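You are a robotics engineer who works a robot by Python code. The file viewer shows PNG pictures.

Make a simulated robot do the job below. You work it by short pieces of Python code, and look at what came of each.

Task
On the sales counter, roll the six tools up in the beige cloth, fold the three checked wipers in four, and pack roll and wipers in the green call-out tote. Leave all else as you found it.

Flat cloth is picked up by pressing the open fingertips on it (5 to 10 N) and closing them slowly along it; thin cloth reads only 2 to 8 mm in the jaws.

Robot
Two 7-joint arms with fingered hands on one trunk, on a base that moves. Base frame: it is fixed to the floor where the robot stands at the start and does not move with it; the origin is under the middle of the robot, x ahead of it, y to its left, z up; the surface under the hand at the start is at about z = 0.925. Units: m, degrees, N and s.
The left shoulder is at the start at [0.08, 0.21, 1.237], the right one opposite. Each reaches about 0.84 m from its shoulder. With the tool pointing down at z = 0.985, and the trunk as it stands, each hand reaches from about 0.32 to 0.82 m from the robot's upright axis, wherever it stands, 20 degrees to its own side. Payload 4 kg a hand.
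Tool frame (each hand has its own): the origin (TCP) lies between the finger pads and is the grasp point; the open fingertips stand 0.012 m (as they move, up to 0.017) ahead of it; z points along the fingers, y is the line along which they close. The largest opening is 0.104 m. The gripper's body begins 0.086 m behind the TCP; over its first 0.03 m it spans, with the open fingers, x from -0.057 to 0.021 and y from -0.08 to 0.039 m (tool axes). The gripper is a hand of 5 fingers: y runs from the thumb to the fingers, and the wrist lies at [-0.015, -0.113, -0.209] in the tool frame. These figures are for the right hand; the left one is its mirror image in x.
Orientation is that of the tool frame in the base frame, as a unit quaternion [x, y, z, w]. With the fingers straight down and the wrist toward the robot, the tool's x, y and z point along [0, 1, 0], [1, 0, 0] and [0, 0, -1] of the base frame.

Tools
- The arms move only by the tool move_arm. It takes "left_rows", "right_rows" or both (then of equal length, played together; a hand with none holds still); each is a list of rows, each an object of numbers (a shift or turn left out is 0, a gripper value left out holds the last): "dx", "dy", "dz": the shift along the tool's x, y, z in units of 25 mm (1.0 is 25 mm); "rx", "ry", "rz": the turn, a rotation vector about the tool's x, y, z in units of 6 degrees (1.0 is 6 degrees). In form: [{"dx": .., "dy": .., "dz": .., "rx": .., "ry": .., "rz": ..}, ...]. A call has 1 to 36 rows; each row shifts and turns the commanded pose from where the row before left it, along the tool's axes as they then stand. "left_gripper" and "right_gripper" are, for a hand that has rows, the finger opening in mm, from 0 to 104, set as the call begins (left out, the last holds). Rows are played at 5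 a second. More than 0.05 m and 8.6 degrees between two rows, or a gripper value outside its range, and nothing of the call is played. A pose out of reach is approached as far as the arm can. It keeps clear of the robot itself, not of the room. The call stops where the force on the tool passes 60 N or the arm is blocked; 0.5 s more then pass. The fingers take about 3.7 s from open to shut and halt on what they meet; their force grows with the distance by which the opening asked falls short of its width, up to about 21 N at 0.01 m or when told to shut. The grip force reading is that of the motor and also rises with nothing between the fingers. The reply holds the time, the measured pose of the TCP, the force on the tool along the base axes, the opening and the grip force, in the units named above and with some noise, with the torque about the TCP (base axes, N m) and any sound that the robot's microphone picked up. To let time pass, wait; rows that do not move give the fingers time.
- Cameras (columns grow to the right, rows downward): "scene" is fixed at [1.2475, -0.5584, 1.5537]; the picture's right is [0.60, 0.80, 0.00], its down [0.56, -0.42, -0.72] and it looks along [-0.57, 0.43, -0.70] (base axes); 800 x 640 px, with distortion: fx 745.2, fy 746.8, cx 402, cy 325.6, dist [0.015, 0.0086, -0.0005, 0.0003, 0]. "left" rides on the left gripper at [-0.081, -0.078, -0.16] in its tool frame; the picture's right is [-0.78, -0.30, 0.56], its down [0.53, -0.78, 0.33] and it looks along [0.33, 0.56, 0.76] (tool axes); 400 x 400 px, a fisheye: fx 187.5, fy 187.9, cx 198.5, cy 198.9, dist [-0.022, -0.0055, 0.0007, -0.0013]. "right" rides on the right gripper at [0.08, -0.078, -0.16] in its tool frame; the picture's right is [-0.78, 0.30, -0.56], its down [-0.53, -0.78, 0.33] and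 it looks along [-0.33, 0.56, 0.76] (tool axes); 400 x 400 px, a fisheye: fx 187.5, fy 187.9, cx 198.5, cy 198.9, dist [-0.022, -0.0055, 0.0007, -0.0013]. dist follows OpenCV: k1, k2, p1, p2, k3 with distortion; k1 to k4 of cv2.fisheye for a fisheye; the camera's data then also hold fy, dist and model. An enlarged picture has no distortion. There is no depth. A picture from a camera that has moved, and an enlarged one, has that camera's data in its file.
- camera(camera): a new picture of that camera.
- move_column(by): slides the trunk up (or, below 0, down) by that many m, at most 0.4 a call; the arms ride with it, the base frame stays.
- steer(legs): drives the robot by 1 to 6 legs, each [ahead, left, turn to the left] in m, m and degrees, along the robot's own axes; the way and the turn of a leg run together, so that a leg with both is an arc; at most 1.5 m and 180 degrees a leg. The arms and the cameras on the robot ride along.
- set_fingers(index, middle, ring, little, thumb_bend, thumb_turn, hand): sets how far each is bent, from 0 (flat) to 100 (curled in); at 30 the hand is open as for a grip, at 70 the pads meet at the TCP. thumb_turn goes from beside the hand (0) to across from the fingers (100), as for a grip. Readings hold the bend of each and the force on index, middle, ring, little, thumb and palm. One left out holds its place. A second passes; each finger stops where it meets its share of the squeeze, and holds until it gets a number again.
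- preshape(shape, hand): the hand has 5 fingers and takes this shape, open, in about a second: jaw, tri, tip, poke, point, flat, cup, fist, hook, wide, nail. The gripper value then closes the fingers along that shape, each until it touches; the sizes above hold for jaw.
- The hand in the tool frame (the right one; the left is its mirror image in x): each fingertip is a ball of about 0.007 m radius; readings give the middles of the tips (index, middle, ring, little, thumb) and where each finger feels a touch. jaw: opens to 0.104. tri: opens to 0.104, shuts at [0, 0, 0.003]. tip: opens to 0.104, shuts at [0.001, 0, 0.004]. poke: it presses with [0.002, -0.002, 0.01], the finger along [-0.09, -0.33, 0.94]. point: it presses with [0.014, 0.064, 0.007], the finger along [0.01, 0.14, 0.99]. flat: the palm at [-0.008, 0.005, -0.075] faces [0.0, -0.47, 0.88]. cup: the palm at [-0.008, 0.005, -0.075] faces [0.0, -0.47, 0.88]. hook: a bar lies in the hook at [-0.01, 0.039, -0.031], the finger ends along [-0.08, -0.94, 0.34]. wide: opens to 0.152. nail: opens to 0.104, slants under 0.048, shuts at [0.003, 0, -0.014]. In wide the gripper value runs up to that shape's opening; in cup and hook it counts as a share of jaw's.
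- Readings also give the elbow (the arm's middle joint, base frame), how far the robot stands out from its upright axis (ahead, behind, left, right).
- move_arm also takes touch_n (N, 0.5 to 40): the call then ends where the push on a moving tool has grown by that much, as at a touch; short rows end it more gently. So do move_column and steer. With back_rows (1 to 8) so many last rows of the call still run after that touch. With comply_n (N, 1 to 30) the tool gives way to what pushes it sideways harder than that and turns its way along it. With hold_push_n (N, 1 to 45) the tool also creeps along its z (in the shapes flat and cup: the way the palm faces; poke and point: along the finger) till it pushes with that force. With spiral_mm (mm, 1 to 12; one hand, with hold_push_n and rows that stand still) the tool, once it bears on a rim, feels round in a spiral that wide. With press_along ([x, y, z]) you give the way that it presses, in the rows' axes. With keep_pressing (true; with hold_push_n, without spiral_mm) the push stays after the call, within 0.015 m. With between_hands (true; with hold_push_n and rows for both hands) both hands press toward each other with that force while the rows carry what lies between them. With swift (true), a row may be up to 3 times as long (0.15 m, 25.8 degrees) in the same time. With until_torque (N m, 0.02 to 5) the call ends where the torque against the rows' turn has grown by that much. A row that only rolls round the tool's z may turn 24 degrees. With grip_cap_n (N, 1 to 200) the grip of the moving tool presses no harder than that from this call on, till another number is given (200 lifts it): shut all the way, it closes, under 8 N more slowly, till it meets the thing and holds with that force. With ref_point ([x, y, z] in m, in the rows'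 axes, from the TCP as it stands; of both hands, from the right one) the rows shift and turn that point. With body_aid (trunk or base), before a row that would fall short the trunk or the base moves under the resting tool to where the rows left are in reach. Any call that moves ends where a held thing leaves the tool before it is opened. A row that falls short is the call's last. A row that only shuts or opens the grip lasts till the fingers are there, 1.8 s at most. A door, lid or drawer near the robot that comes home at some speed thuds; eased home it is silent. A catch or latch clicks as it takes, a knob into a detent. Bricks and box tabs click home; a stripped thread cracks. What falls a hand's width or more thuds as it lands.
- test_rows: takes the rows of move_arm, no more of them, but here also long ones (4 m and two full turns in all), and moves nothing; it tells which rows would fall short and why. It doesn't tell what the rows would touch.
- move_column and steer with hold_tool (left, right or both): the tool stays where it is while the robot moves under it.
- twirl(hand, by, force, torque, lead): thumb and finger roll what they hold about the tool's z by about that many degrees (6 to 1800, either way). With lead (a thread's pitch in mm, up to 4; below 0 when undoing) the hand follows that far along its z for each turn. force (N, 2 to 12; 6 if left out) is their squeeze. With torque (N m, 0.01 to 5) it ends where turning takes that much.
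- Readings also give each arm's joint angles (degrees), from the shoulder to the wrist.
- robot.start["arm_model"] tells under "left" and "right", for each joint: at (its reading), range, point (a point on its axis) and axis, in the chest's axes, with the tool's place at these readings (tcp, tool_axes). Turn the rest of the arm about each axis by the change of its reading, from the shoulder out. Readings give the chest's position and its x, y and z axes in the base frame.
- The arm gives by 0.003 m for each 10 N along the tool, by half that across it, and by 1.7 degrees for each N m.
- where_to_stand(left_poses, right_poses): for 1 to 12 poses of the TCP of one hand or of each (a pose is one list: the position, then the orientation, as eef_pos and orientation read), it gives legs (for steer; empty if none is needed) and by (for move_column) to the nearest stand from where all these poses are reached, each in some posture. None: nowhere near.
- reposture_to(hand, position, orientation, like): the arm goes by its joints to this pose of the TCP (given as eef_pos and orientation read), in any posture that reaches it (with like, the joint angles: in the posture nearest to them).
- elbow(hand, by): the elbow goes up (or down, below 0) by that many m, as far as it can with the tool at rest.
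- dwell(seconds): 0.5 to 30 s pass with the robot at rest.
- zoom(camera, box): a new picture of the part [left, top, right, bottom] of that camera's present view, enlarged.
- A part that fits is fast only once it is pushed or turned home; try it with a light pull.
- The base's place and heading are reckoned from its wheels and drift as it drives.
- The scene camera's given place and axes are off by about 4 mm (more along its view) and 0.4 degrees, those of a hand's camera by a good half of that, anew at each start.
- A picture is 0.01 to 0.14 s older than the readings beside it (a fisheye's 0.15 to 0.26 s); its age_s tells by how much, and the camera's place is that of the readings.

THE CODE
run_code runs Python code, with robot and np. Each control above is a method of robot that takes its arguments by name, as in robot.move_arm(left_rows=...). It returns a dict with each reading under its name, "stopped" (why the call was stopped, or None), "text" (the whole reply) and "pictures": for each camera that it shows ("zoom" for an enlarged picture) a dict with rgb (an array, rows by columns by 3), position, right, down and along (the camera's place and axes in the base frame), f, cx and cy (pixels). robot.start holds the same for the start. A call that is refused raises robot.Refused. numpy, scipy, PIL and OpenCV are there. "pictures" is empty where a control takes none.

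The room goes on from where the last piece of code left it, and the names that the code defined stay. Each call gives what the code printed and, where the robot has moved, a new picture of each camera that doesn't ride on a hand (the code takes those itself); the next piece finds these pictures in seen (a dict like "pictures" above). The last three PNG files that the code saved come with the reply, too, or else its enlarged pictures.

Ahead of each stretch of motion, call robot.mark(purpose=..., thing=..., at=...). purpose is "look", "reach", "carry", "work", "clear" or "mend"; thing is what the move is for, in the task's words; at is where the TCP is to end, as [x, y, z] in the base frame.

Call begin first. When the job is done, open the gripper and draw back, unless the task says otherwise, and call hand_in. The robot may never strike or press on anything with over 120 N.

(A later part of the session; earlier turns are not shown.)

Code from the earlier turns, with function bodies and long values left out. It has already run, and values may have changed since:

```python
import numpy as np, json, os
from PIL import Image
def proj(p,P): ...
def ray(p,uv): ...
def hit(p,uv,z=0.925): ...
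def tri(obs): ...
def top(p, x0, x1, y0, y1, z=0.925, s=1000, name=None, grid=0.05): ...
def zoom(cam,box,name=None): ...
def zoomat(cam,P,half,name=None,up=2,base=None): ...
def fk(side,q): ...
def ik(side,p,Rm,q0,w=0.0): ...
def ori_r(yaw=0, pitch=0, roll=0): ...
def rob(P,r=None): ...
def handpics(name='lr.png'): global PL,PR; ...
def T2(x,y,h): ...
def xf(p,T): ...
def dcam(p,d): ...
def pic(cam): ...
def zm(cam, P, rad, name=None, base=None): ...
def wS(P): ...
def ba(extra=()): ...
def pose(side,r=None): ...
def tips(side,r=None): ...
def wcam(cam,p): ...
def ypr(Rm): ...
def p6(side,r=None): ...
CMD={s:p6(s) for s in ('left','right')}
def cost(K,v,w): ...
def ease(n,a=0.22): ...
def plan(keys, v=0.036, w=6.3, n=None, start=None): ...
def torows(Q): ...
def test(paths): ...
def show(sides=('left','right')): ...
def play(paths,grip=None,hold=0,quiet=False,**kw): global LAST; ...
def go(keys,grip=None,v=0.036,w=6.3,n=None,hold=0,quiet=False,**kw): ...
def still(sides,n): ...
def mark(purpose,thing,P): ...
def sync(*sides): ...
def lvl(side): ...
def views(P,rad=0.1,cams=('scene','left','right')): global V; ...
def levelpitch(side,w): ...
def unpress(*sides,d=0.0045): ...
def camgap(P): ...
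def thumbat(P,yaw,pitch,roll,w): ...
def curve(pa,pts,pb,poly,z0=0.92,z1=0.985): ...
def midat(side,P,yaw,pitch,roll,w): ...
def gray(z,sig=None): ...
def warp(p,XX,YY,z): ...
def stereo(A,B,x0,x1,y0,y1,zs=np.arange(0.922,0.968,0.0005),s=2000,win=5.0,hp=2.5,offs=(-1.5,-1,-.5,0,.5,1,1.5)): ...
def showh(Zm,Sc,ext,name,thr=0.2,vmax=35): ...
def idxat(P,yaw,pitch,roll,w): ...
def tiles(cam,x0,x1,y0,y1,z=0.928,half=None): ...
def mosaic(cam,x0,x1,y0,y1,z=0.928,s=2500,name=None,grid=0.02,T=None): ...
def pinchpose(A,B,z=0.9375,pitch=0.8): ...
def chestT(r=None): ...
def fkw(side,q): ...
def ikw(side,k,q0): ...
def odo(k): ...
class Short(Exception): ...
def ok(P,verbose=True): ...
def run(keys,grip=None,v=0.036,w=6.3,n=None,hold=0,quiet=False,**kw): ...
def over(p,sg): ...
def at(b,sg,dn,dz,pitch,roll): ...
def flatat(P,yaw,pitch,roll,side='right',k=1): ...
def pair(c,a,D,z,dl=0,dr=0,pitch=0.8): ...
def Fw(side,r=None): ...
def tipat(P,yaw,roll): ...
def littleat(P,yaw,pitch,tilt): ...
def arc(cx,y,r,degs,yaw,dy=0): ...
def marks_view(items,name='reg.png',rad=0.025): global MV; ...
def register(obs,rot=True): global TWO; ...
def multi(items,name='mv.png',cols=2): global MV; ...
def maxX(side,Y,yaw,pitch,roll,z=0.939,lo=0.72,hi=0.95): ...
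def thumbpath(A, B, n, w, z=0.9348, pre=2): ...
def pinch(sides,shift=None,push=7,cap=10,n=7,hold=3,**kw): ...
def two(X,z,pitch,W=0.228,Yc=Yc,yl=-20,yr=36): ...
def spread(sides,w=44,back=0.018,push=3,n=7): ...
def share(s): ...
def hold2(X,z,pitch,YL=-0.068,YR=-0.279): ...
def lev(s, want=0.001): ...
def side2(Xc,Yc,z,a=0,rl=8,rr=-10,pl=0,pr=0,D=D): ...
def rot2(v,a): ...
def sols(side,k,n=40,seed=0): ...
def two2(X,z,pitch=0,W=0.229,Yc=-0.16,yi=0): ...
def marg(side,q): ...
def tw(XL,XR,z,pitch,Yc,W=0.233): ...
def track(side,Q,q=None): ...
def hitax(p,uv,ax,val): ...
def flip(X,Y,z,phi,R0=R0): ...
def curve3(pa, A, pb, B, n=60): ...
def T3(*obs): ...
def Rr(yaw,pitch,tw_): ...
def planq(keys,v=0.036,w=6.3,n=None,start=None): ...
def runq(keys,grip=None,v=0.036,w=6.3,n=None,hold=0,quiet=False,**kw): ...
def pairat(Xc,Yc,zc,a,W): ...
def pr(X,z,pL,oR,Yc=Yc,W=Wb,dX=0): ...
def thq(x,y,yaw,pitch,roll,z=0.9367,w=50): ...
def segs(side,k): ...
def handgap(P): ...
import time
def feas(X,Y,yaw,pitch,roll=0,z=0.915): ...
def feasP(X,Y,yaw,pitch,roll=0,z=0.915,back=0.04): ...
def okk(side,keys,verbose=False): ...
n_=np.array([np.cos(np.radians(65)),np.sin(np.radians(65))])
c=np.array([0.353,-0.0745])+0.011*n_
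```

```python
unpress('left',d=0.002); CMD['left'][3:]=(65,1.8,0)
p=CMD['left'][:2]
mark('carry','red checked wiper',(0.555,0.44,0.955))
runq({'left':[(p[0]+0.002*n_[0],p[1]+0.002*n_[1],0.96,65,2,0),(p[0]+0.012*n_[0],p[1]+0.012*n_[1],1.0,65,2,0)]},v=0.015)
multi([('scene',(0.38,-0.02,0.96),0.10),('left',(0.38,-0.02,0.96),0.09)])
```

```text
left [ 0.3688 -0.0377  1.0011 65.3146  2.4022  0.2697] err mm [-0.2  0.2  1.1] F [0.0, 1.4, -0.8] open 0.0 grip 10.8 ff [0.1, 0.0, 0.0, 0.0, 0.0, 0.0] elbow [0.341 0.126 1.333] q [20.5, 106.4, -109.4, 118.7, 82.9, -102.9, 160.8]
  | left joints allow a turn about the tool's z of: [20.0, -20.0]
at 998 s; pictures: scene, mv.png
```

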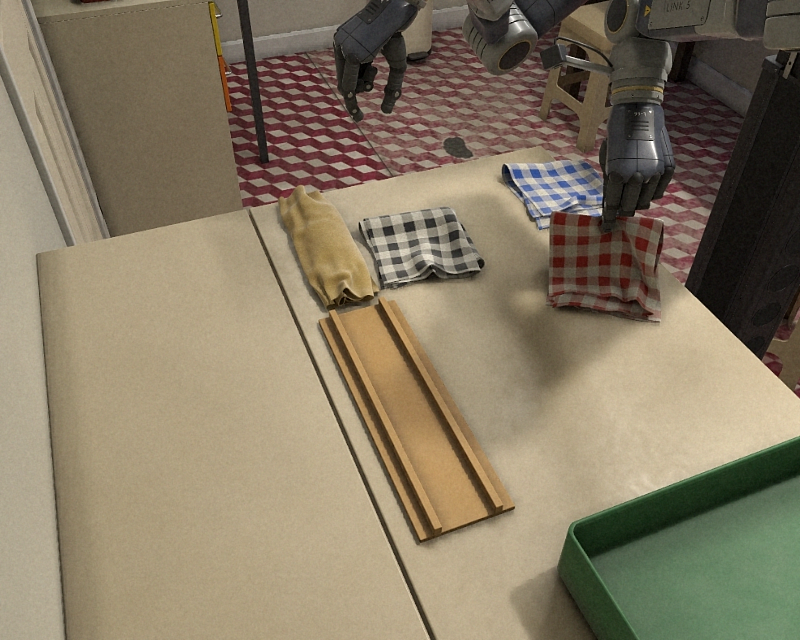

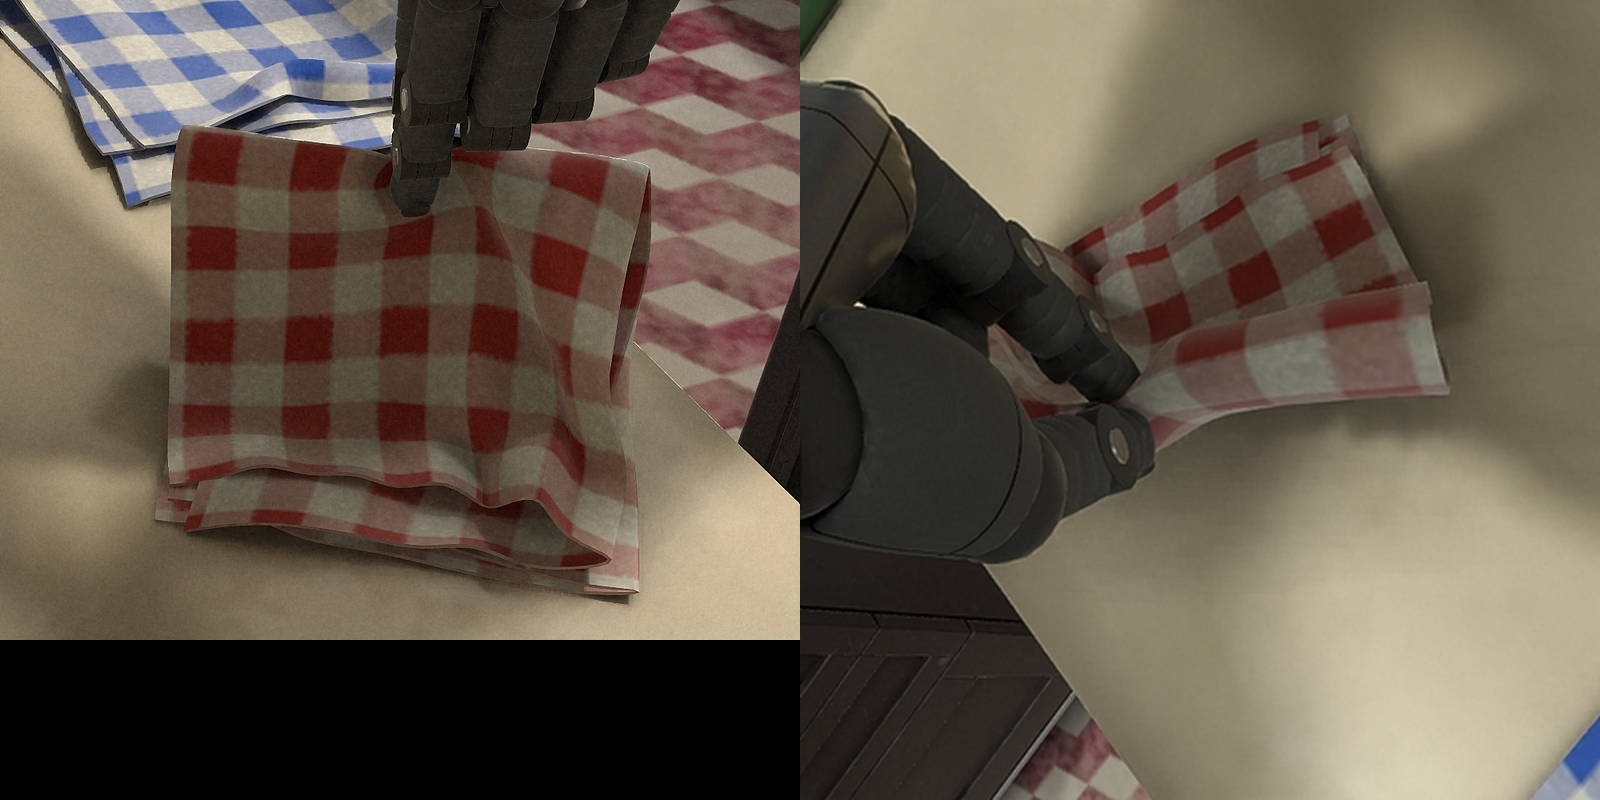

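```python
P=planq({'left':[(0.39,0.0,1.075,66,0,0),(0.46,0.12,1.105,76,-3,0),(0.55,0.25,1.10,88,-6,0)]},v=0.03); print(len(P['left']),ok(P))
if ok(P):
    play(P); time.sleep(2)
    multi([('scene',(0.55,0.25,1.04),0.10),('left',(0.55,0.27,1.02),0.12),('right',(0.55,0.25,1.04),0.12)])
```

```text
left hand would fall short: row 5, 6, 7, 8, 9 (row 5: the arm would meet the robot's body; short by 0.023 m and 1.0 degrees; another posture of the arm reaches the last pose; with body_aid the robot looks for a place from which the rows are in reach)
17 False
left hand would fall short: row 5, 6, 7, 8, 9 (row 5: the arm would meet the robot's body; short by 0.023 m and 1.0 degrees; another posture of the arm reaches the last pose; with body_aid the robot looks for a place from which the rows are in reach)
at 998 s; pictures: scene
```

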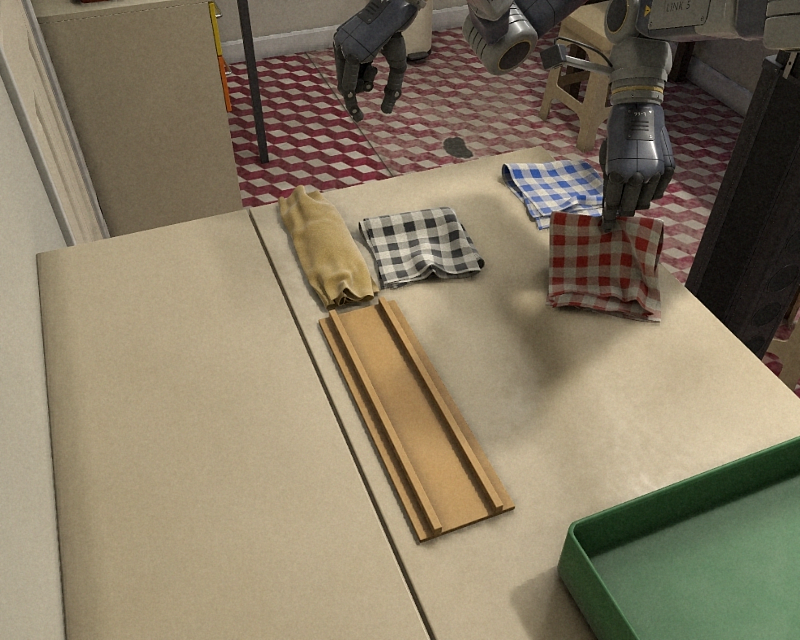

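```python
cands=[[(0.415,-0.005,1.07,62,0,0),(0.49,0.11,1.10,70,-3,0),(0.55,0.25,1.10,88,-6,0)],
       [(0.43,-0.005,1.07,60,-3,0),(0.51,0.11,1.10,68,-6,0),(0.55,0.25,1.10,88,-6,0)],
       [(0.44,0.0,1.07,55,-5,0),(0.52,0.11,1.10,62,-8,0),(0.55,0.25,1.10,88,-8,0)]]
for c_ in cands:
    P=planq({'left':c_},v=0.03); print(len(P['left']),ok(P))
```

```text
17 True
17 True
17 True
at 998 s; pictures: scene
```

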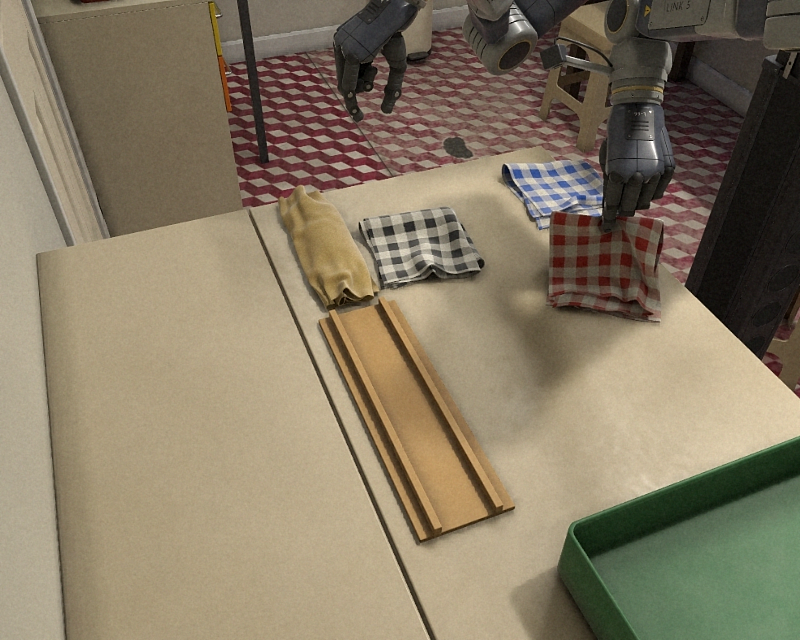

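```python
P=planq({'left':cands[0]},v=0.03); assert ok(P)
play(P); time.sleep(2)
multi([('scene',(0.55,0.25,1.04),0.10),('left',(0.55,0.27,1.02),0.12),('right',(0.55,0.25,1.04),0.12)])
```

```text
left [ 0.5508  0.2486  1.1027 88.0912 -5.5022  0.0708] err mm [ 0.8 -1.4  2.7] F [-0.5, 0.0, -1.3] open 0.0 grip 10.1 ff [0.0, 0.0, 0.0, 0.1, 0.0, 0.1] elbow [0.247 0.255 1.29 ] q [52.0, 99.5, -86.4, 66.7, 65.9, -103.0, 98.1]
  | left joints allow a turn about the tool's z of: [160.0, -50.0]
Traceback (most recent call last):
  File "code427", line 3, in <module>
    multi([('scene',(0.55,0.25,1.04),0.10),('left',(0.55,0.27,1.02),0.12),('right',(0.55,0.25,1.04),0.12)])
    ~~~~~^^^^^^^^^^^^^^^^^^^^^^^^^^^^^^^^^^^^^^^^^^^^^^^^^^^^^^^^^^^^^^^^^^^^^^^^^^^^^^^^^^^^^^^^^^^^^^^^^^
  File "code235", line 5, in multi
    z=zm(cam,Pt,rad); MV.append(z); a=z['rgb']
  File "code15", line 26, in zm
    z=wcam(cam,robot.zoom(camera=cam,box=box)['pictures']['zoom'])
               ~~~~~~~~~~^^^^^^^^^^^^^^^^^^^^
Refused: 187653 is not a number from 0 to 400
at 1004 s; pictures: scene, 3875_zoom.png, 3877_zoom.png
```

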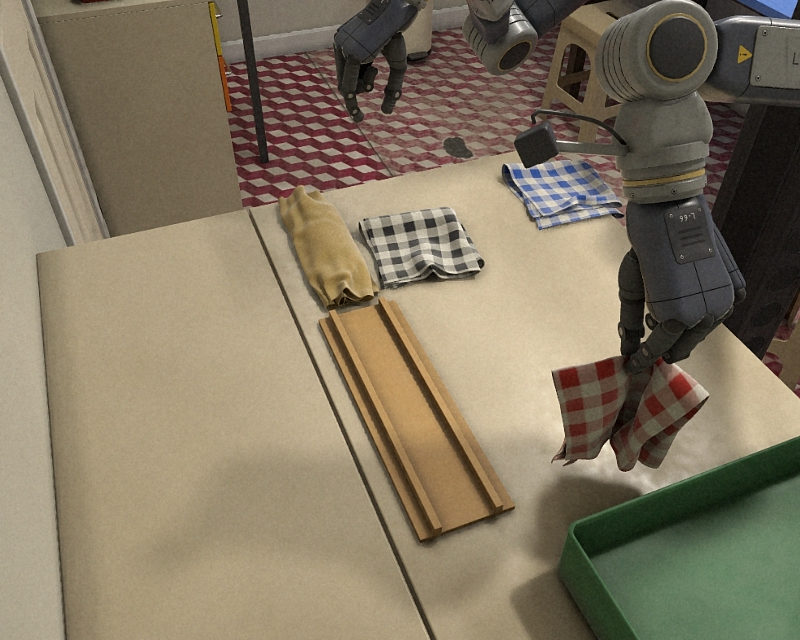

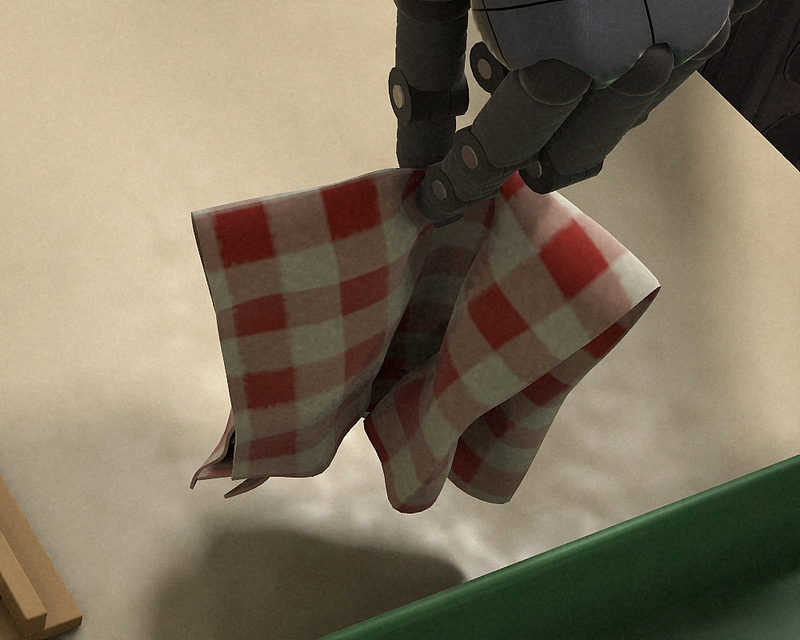

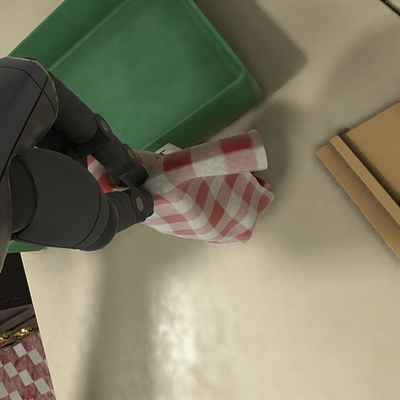

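```python
def safemulti(items,**k):
    good=[]
    for cam,Pt,rad in items:
        p=pic(cam); u,v=proj(p,np.asarray(Pt,float)); H,W_=p['rgb'].shape[:2]
        if 0<u<W_ and 0<v<H and (np.asarray(Pt)-p['position'])@p['along']>0: good.append((cam,Pt,rad))
        else: print(cam,'does not see',Pt)
    multi(good,**k)
X=0.553
keys=[(X,0.285,1.065,90,-12,0),(X,0.325,1.04,90,-20,0),(X,0.365,1.027,90,-22,0),(X,0.39,1.015,90,-20,0)]
P=planq({'left':keys},v=0.018); print(len(P['left']),ok(P))
P2=planq({'left':keys+[(X,0.43,0.975,90,-17,0),(X,0.445,0.952,90,-15,0)]},v=0.018); print(ok(P2))
if ok(P):
    play(P); time.sleep(1)
    safemulti([('scene',(0.55,0.34,0.99),0.10),('left',(0.55,0.34,0.99),0.10)])
```

```text
13 True
True
left [  0.5535   0.3891   1.0193  90.1639 -19.4296   0.3843] err mm [ 0.5 -0.9  4.3] F [-2.2, 2.2, 1.4] open 0.0 grip 9.6 ff [0.1, 0.0, 0.0, 0.0, 0.0, 0.0] elbow [0.251 0.257 1.239] q [51.6, 90.2, -84.2, 29.7, 68.6, -86.6, 68.1]
  | left joints allow a turn about the tool's z of: [90.0, -10.0]
at 1007 s; pictures: scene, mv.png
```

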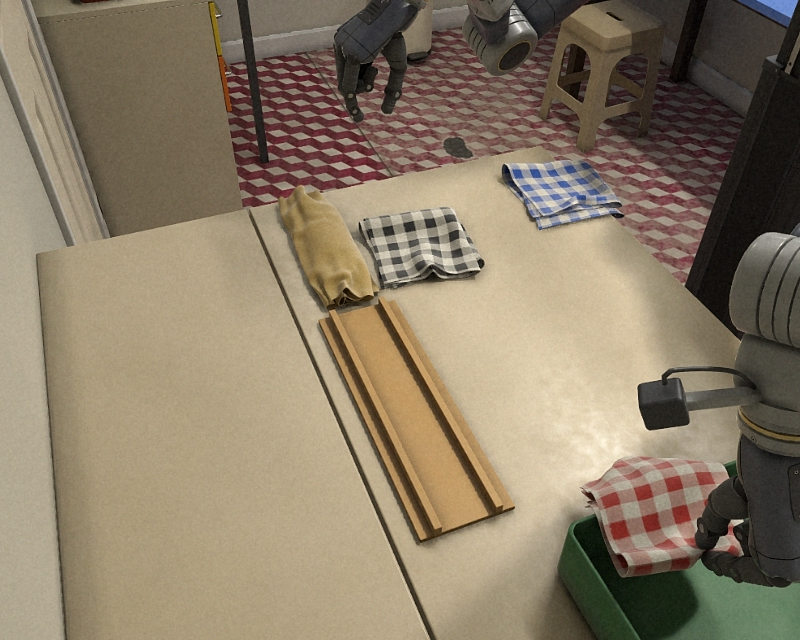

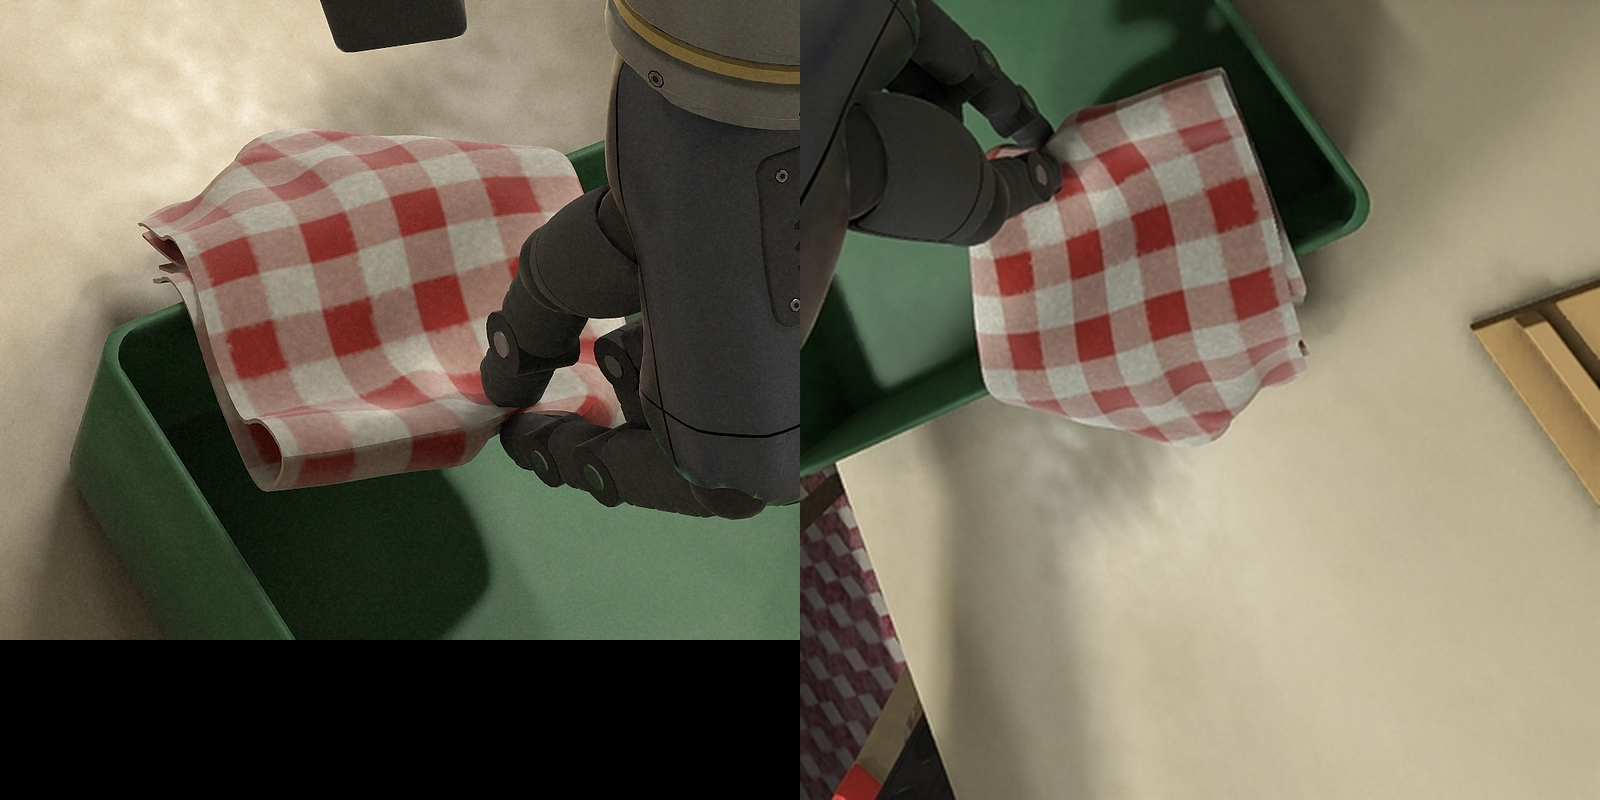

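```python
print('spine far',T3((275,455),(1222,70))); print('free far',T3((138,224),(1307,345)))
for uv in [(172,270),(190,390)]: print(np.round(hit(MV[1],uv,0.997),3))
keys=[(0.556,0.42,0.995,90,-18,0),(0.557,0.44,0.97,90,-16,0),(0.557,0.447,0.951,90,-15,0)]
P=planq({'left':keys},v=0.014); print(len(P['left']),ok(P))
if ok(P):
    play(P); time.sleep(1.5)
    safemulti([('scene',(0.55,0.36,0.96),0.10),('left',(0.55,0.38,0.94),0.11)])
```

```text
spine far (array([0.6255, 0.3776, 1.0274]), array([1.8, 1.8]))
free far (array([0.5938, 0.2784, 0.9715]), array([3.9, 3.9]))
[0.492 0.361 0.997]
[0.476 0.316 0.997]
9 True
left [  0.5568   0.4476   0.9559  90.048  -14.4587   0.2016] err mm [-0.2  0.6  4.9] F [0.1, 0.7, 0.3] open 0.0 grip 9.7 ff [0.1, 0.0, 0.0, 0.0, 0.0, 0.0] elbow [0.289 0.223 1.212] q [42.0, 84.9, -84.1, 4.6, 65.0, -72.2, 56.4]
  | left joints allow a turn about the tool's z of: [70.0, 0.0]
at 1009 s; pictures: scene, mv.png
```

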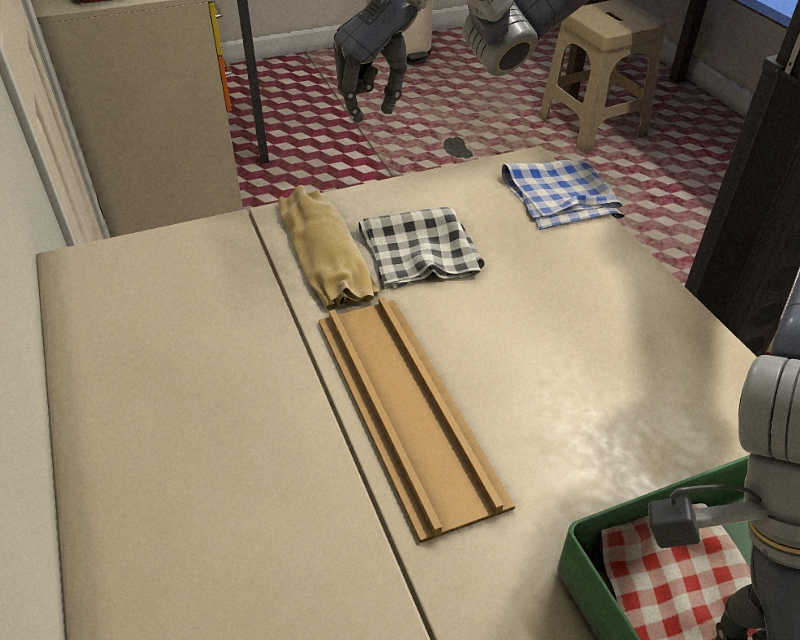

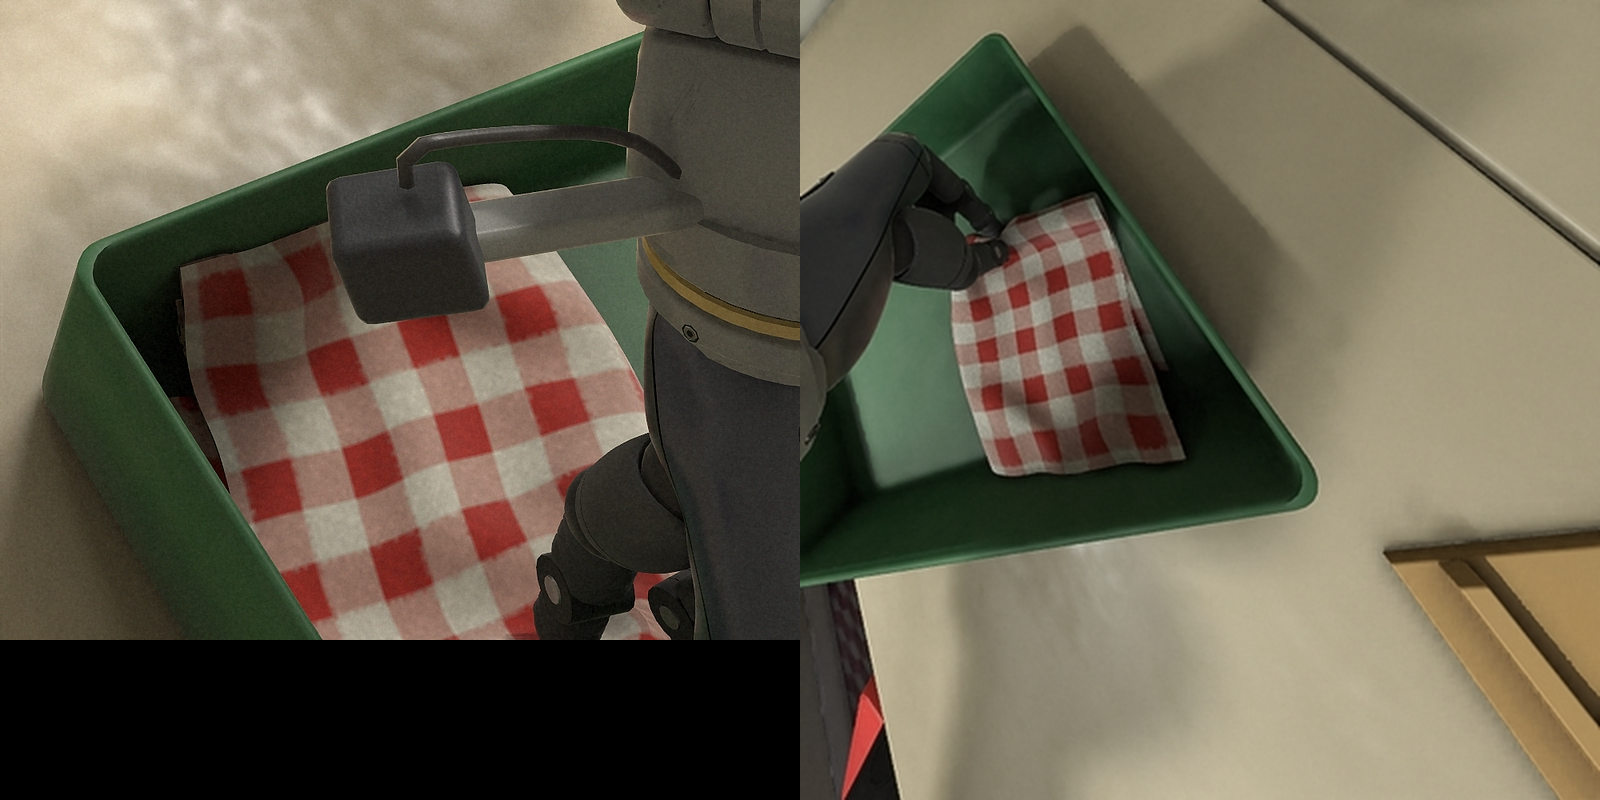

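```python
print('free far',T3((180,268),(1185,459))); print('free near',T3((503,187),(997,473)))
print('lower layer corner',T3((173,399),(1168,370)))
print('spine far',np.round(hit(MV[1],(296,195),0.95),3),'tote corners',np.round(hit(MV[1],(195,32),0.993),3),np.round(hit(MV[1],(520,495),0.993),3))
```

```text
free far (array([0.5973, 0.317 , 0.9643]), array([1.2, 1.2]))
free near (array([0.472 , 0.3129, 0.9311]), array([0.3, 0.3]))
lower layer corner (array([0.6078, 0.3403, 0.938 ]), array([1., 1.]))
spine far [0.627 0.439 0.95 ] tote corners [0.633 0.543 0.993] [0.636 0.319 0.993]
at 1009 s; pictures: none, as the robot has not moved
```

```python
P=planq({'left':[(0.556,0.461,0.948,98,-6,0)]},v=0.008,w=3); print(len(P['left']),ok(P))
if ok(P):
    play(P,hold=1); time.sleep(1)
    safemulti([('scene',(0.55,0.36,0.96),0.10),('left',(0.55,0.38,0.94),0.11)])
```

```text
6 True
left [ 0.5559  0.461   0.9525 98.1222 -5.5209 -0.0198] err mm [-0.1  0.   4.5] F [-1.6, -0.9, -0.6] open 0.0 grip 10.5 ff [0.0, 0.2, 0.0, 0.1, 0.0, 0.0] elbow [0.286 0.225 1.206] q [42.5, 83.5, -89.3, 10.5, 58.1, -72.2, 72.7]
  | left joints allow a turn about the tool's z of: [90.0, 0.0]
at 1011 s; pictures: scene, mv.png
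```

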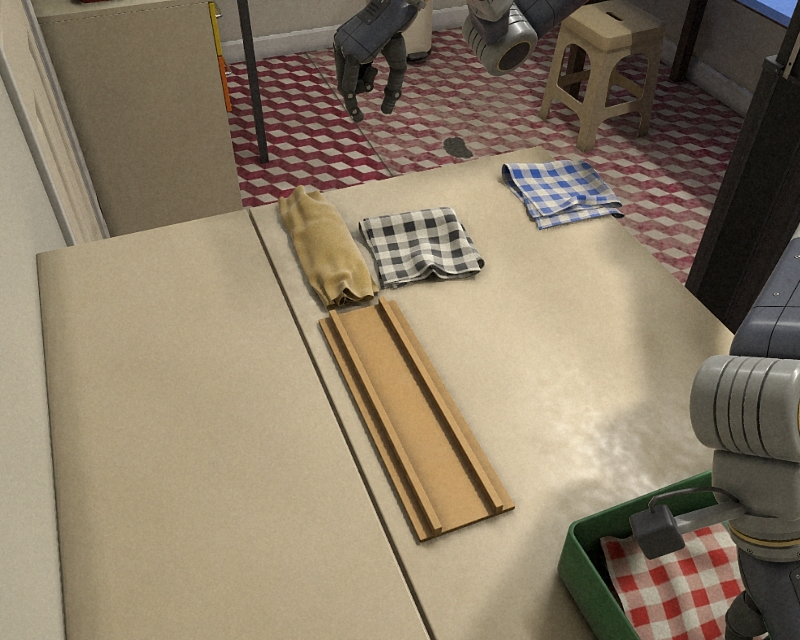

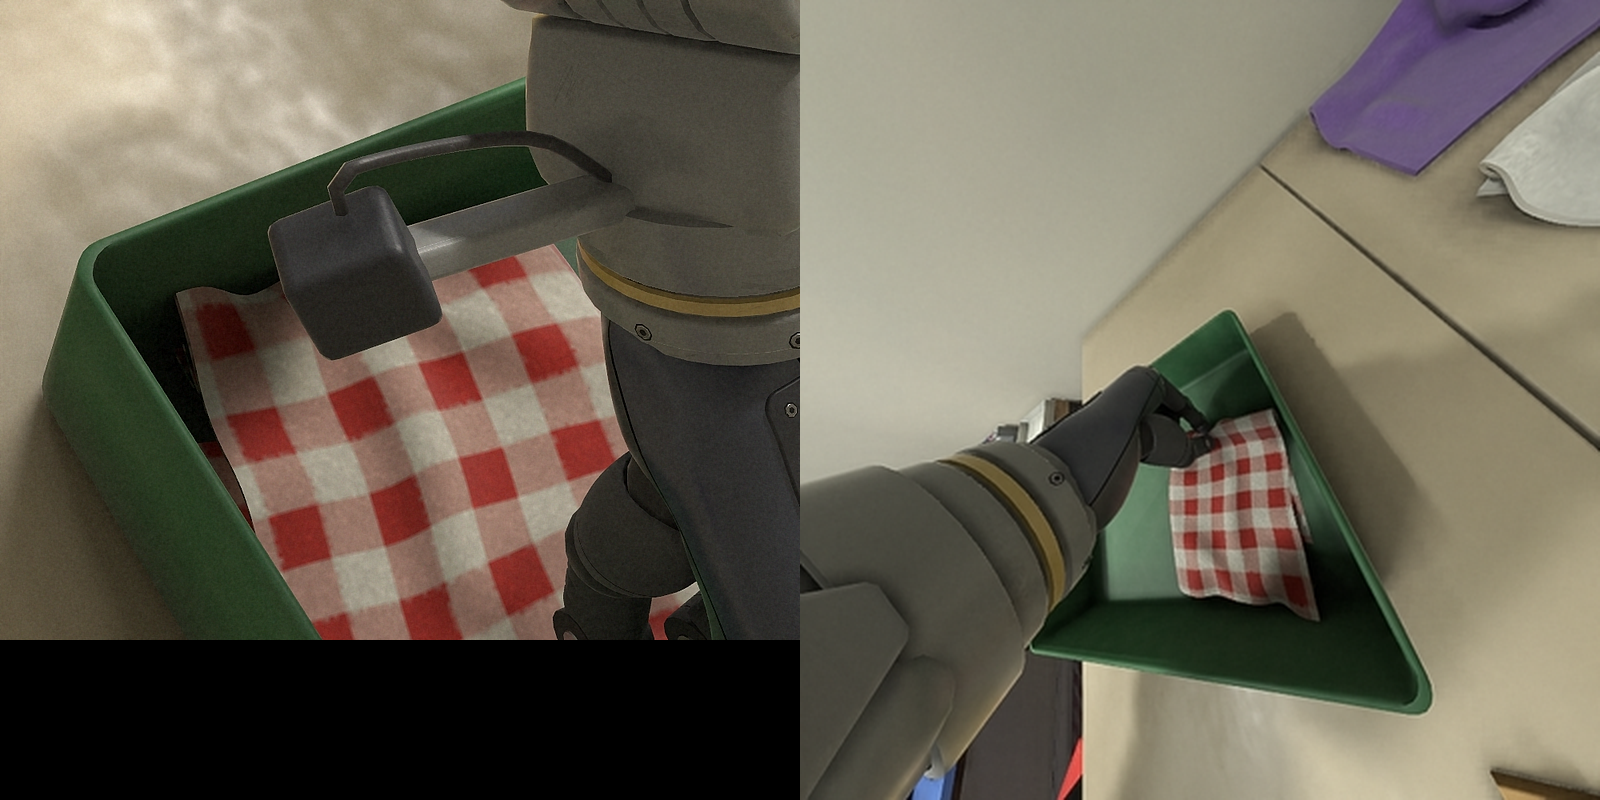

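```python
print(T3((176,292),(1319,620)))
z1=zm('scene',(0.6,0.335,0.945),0.035); z2=zm('left',(0.6,0.335,0.945),0.045)
def bright(a,g=0.55): return (255*(a/255.)**g).astype(np.uint8)
a=np.zeros((800,1600,3),np.uint8); a[:640,:800]=bright(z1['rgb'])[:640,:800]; b=bright(z2['rgb'])[:800,:800]; a[:b.shape[0],800:800+b.shape[1]]=b
Image.fromarray(a).save('c.png'); MV=[z1,z2]
```

```text
(array([0.6004, 0.3228, 0.9577]), array([3.6, 3.6]))
at 1011 s; pictures: c.png
```

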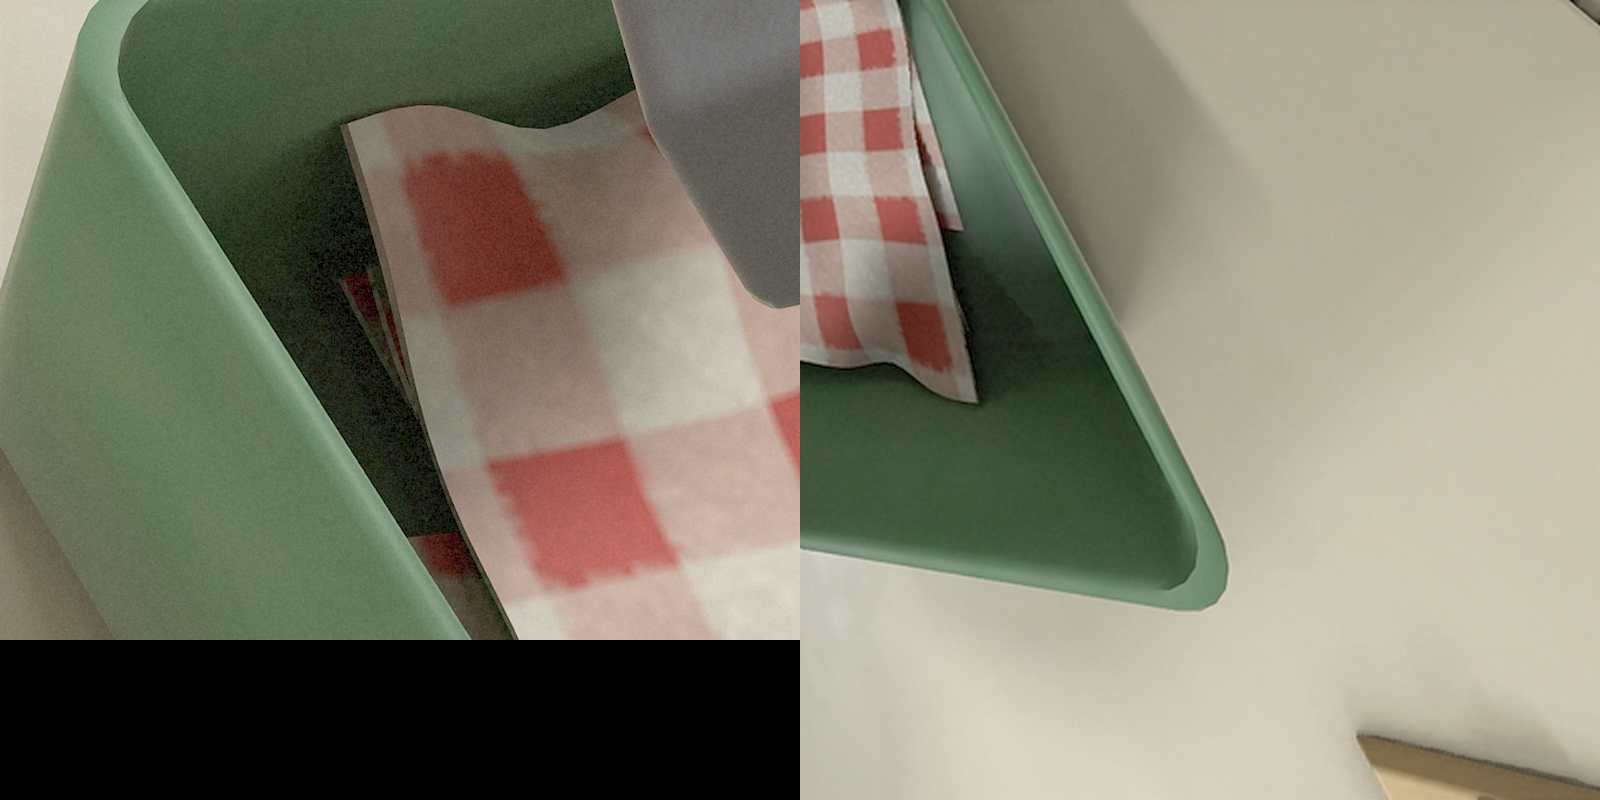

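```python
print([np.round(hit(MV[0],uv,0.934),3) for uv in [(340,278),(368,268),(410,537)]],np.round(hit(MV[1],(162,230),0.931),3))
l0=CMD['left'].copy()
P1=planq({'left':[l0+[0,0.004,0.006,0,0,0]]},n=4)
P2=planq({'left':[(0.554,0.468,0.985,97,-3,0),(0.545,0.45,1.04,92,0,0),(0.52,0.40,1.09,85,0,0)]},start={'left':P1['left'][-1]},v=0.025)
P={'left':np.vstack([P1['left'],P2['left'][1:]])}; print(len(P['left']),ok(P))
if ok(P):
    mark('clear','red checked wiper',P['left'][-1])
    play(P,grip={'left':32}); time.sleep(1.5)
    safemulti([('scene',(0.55,0.38,0.95),0.10),('left',(0.55,0.39,0.94),0.10)])
```

```text
[array([0.597, 0.324, 0.934]), array([0.594, 0.324, 0.934]), array([0.606, 0.352, 0.934])] [0.611 0.356 0.931]
14 True
left [ 0.52    0.3989  1.0943 85.3139  0.5164  0.3376] err mm [ 0.  -1.1  4.3] F [-1.1, -0.2, -0.6] open 0.0323 grip 0.0 ff [0.1, 0.1, 0.1, 0.0, 0.1, 0.1] elbow [0.193 0.284 1.288] q [63.8, 98.8, -90.9, 59.9, 60.8, -88.0, 80.9]
  | left joints allow a turn about the tool's z of: [120.0, -50.0]
at 1014 s; pictures: scene, mv.png
```

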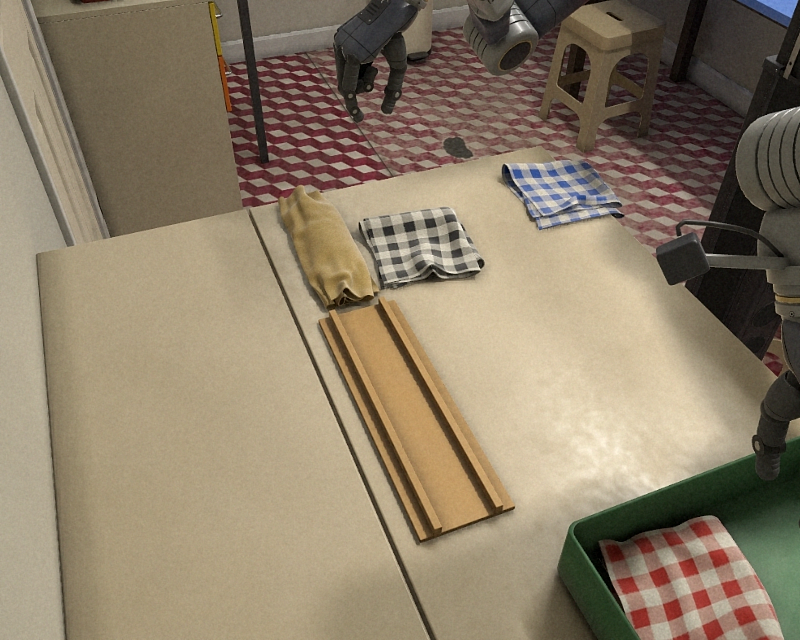

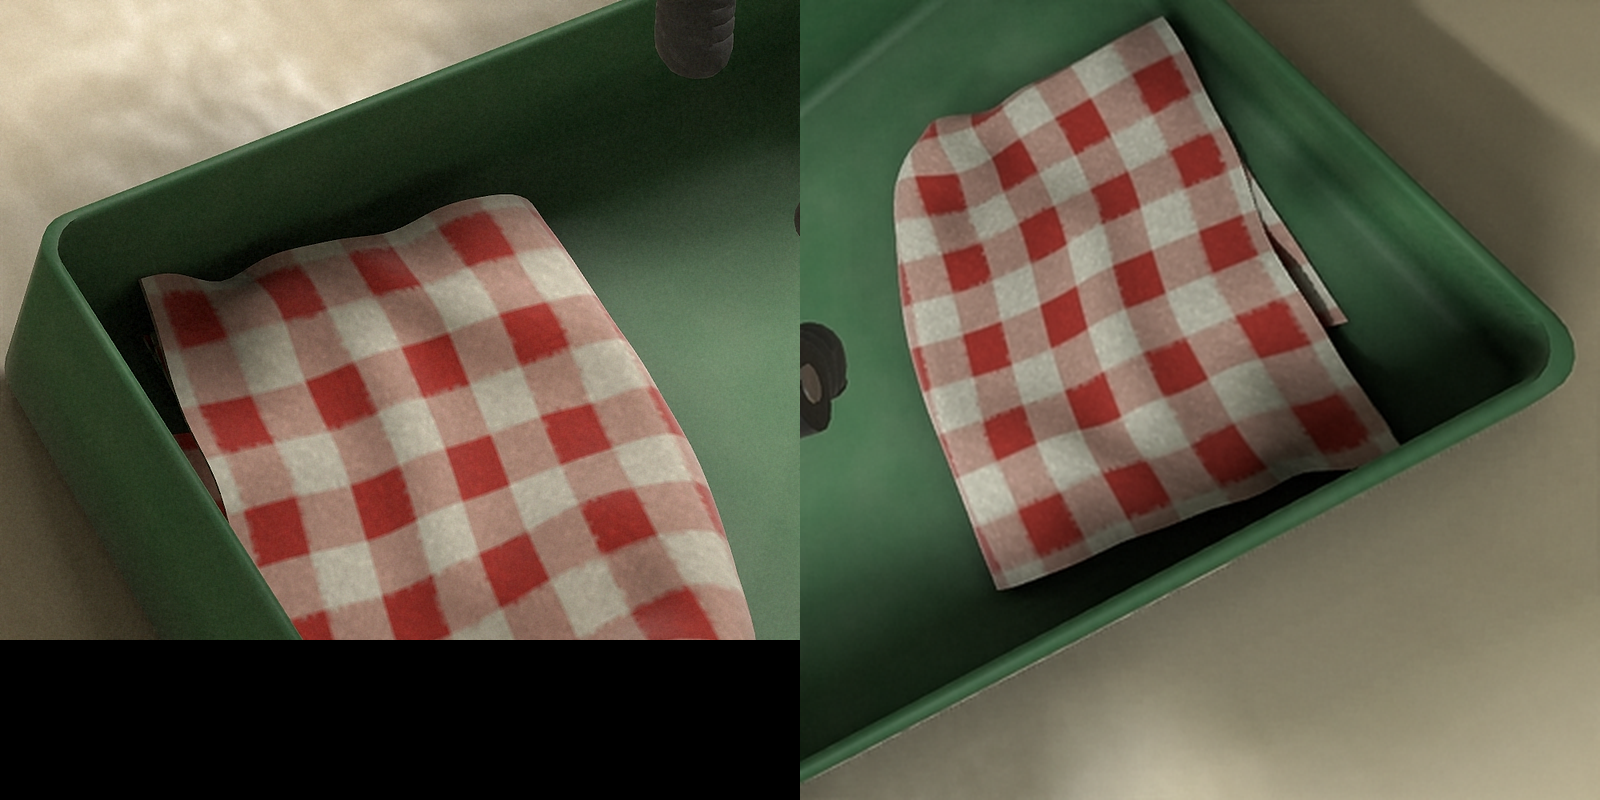

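```python
for uv in [(365,17),(280,65),(200,107),(130,122),(100,165),(198,590),(547,322)]: print(uv,np.round(hit(MV[1],uv,0.938),3))
print('near free',T3((525,198),(998,590)),'check',T3((497,465),(1060,310)))
# reach test for the whole mend
def tst(keys,**k):
    P=planq({'left':[np.array(x,float) for x in keys]},**k); return ok(P)
print(tst([(0.55,0.455,1.0,95,0,0),(0.55,0.455,0.942,95,0,0),(0.55,0.44,0.942,95,0,0),(0.55,0.41,1.05,90,0,0),(0.58,0.39,1.14,60,5,0),(0.66,0.39,1.14,15,12,0),(0.68,0.39,1.08,0,18,0),(0.625,0.39,1.04,0,20,0),(0.56,0.39,1.015,0,20,0),(0.495,0.39,0.95,0,15,0)]))
```

```text
(365, 17) [0.63  0.466 0.938]
(280, 65) [0.597 0.47  0.938]
(200, 107) [0.564 0.475 0.938]
(130, 122) [0.538 0.488 0.938]
(100, 165) [0.519 0.48  0.938]
(198, 590) [0.475 0.336 0.938]
(547, 322) [0.609 0.354 0.938]
near free (array([0.4796, 0.3342, 0.9465]), array([1.5, 1.5])) check (array([0.5422, 0.3965, 0.9508]), array([1.2, 1.2]))
True
at 1014 s; pictures: scene
```

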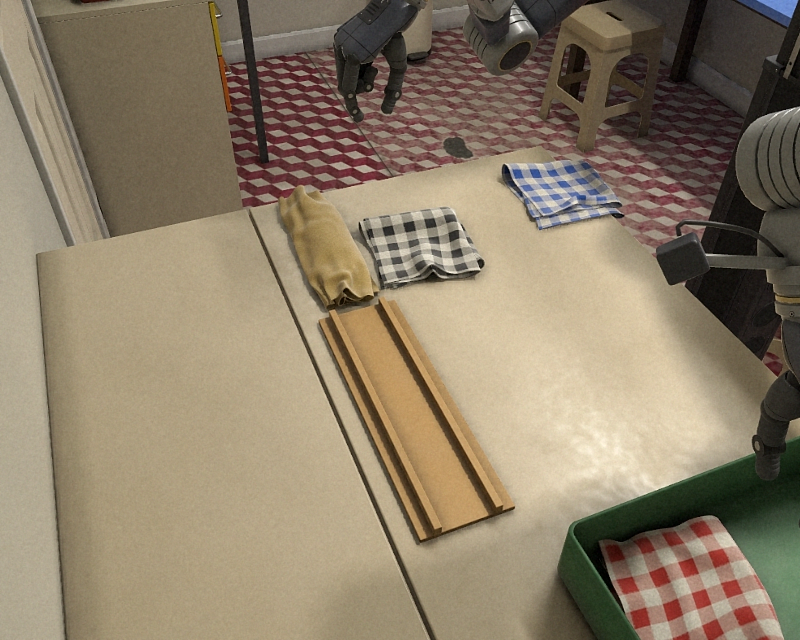

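```python
pairs=[((195,320),(1330,425)),((290,290),(1228,455)),((383,275),(1137,490)),((478,238),(1052,525)),
((237,425),(1275,325)),((338,395),(1185,367)),((437,366),(1095,402)),((535,333),(1008,433)),
((276,532),(1228,240)),((384,503),(1138,280)),((478,466),(1064,316)),((577,431),(990,350)),
((422,612),(1113,200)),((515,570),(1042,232)),((617,523),(966,267))]
for a,b in pairs: print(T3(a,b))
```

```text
(array([0.5881, 0.3325, 0.9459]), array([0.5, 0.5]))
(array([0.5616, 0.3368, 0.9517]), array([1., 1.]))
(array([0.5332, 0.3403, 0.9479]), array([0.7, 0.7]))
(array([0.5064, 0.3426, 0.9544]), array([0.2, 0.2]))
(array([0.5933, 0.3613, 0.9433]), array([0.4, 0.4]))
(array([0.5646, 0.3638, 0.9444]), array([0.2, 0.2]))
(array([0.536 , 0.3673, 0.9468]), array([0.1, 0.1]))
(array([0.5082, 0.371 , 0.9522]), array([0.7, 0.7]))
(array([0.5987, 0.3889, 0.9407]), array([0.8, 0.8]))
(array([0.569 , 0.3927, 0.9419]), array([0.7, 0.7]))
(array([0.5428, 0.3944, 0.9463]), array([0.5, 0.5]))
(array([0.5158, 0.3968, 0.9506]), array([0., 0.]))
(array([0.5776, 0.4194, 0.942 ]), array([0.3, 0.3]))
(array([0.5528, 0.421 , 0.9491]), array([0.6, 0.6]))
(array([0.5256, 0.4225, 0.957 ]), array([0.8, 0.8]))
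at 1014 s; pictures: none, as the robot has not moved
```

```python
safemulti([('right',(0.57,-0.19,0.935),0.09),('scene',(0.57,-0.18,0.935),0.09),('right',(0.38,-0.22,0.935),0.08),('scene',(0.33,-0.21,0.935),0.09)])
```

```text
at 1014 s; pictures: mv.png
```

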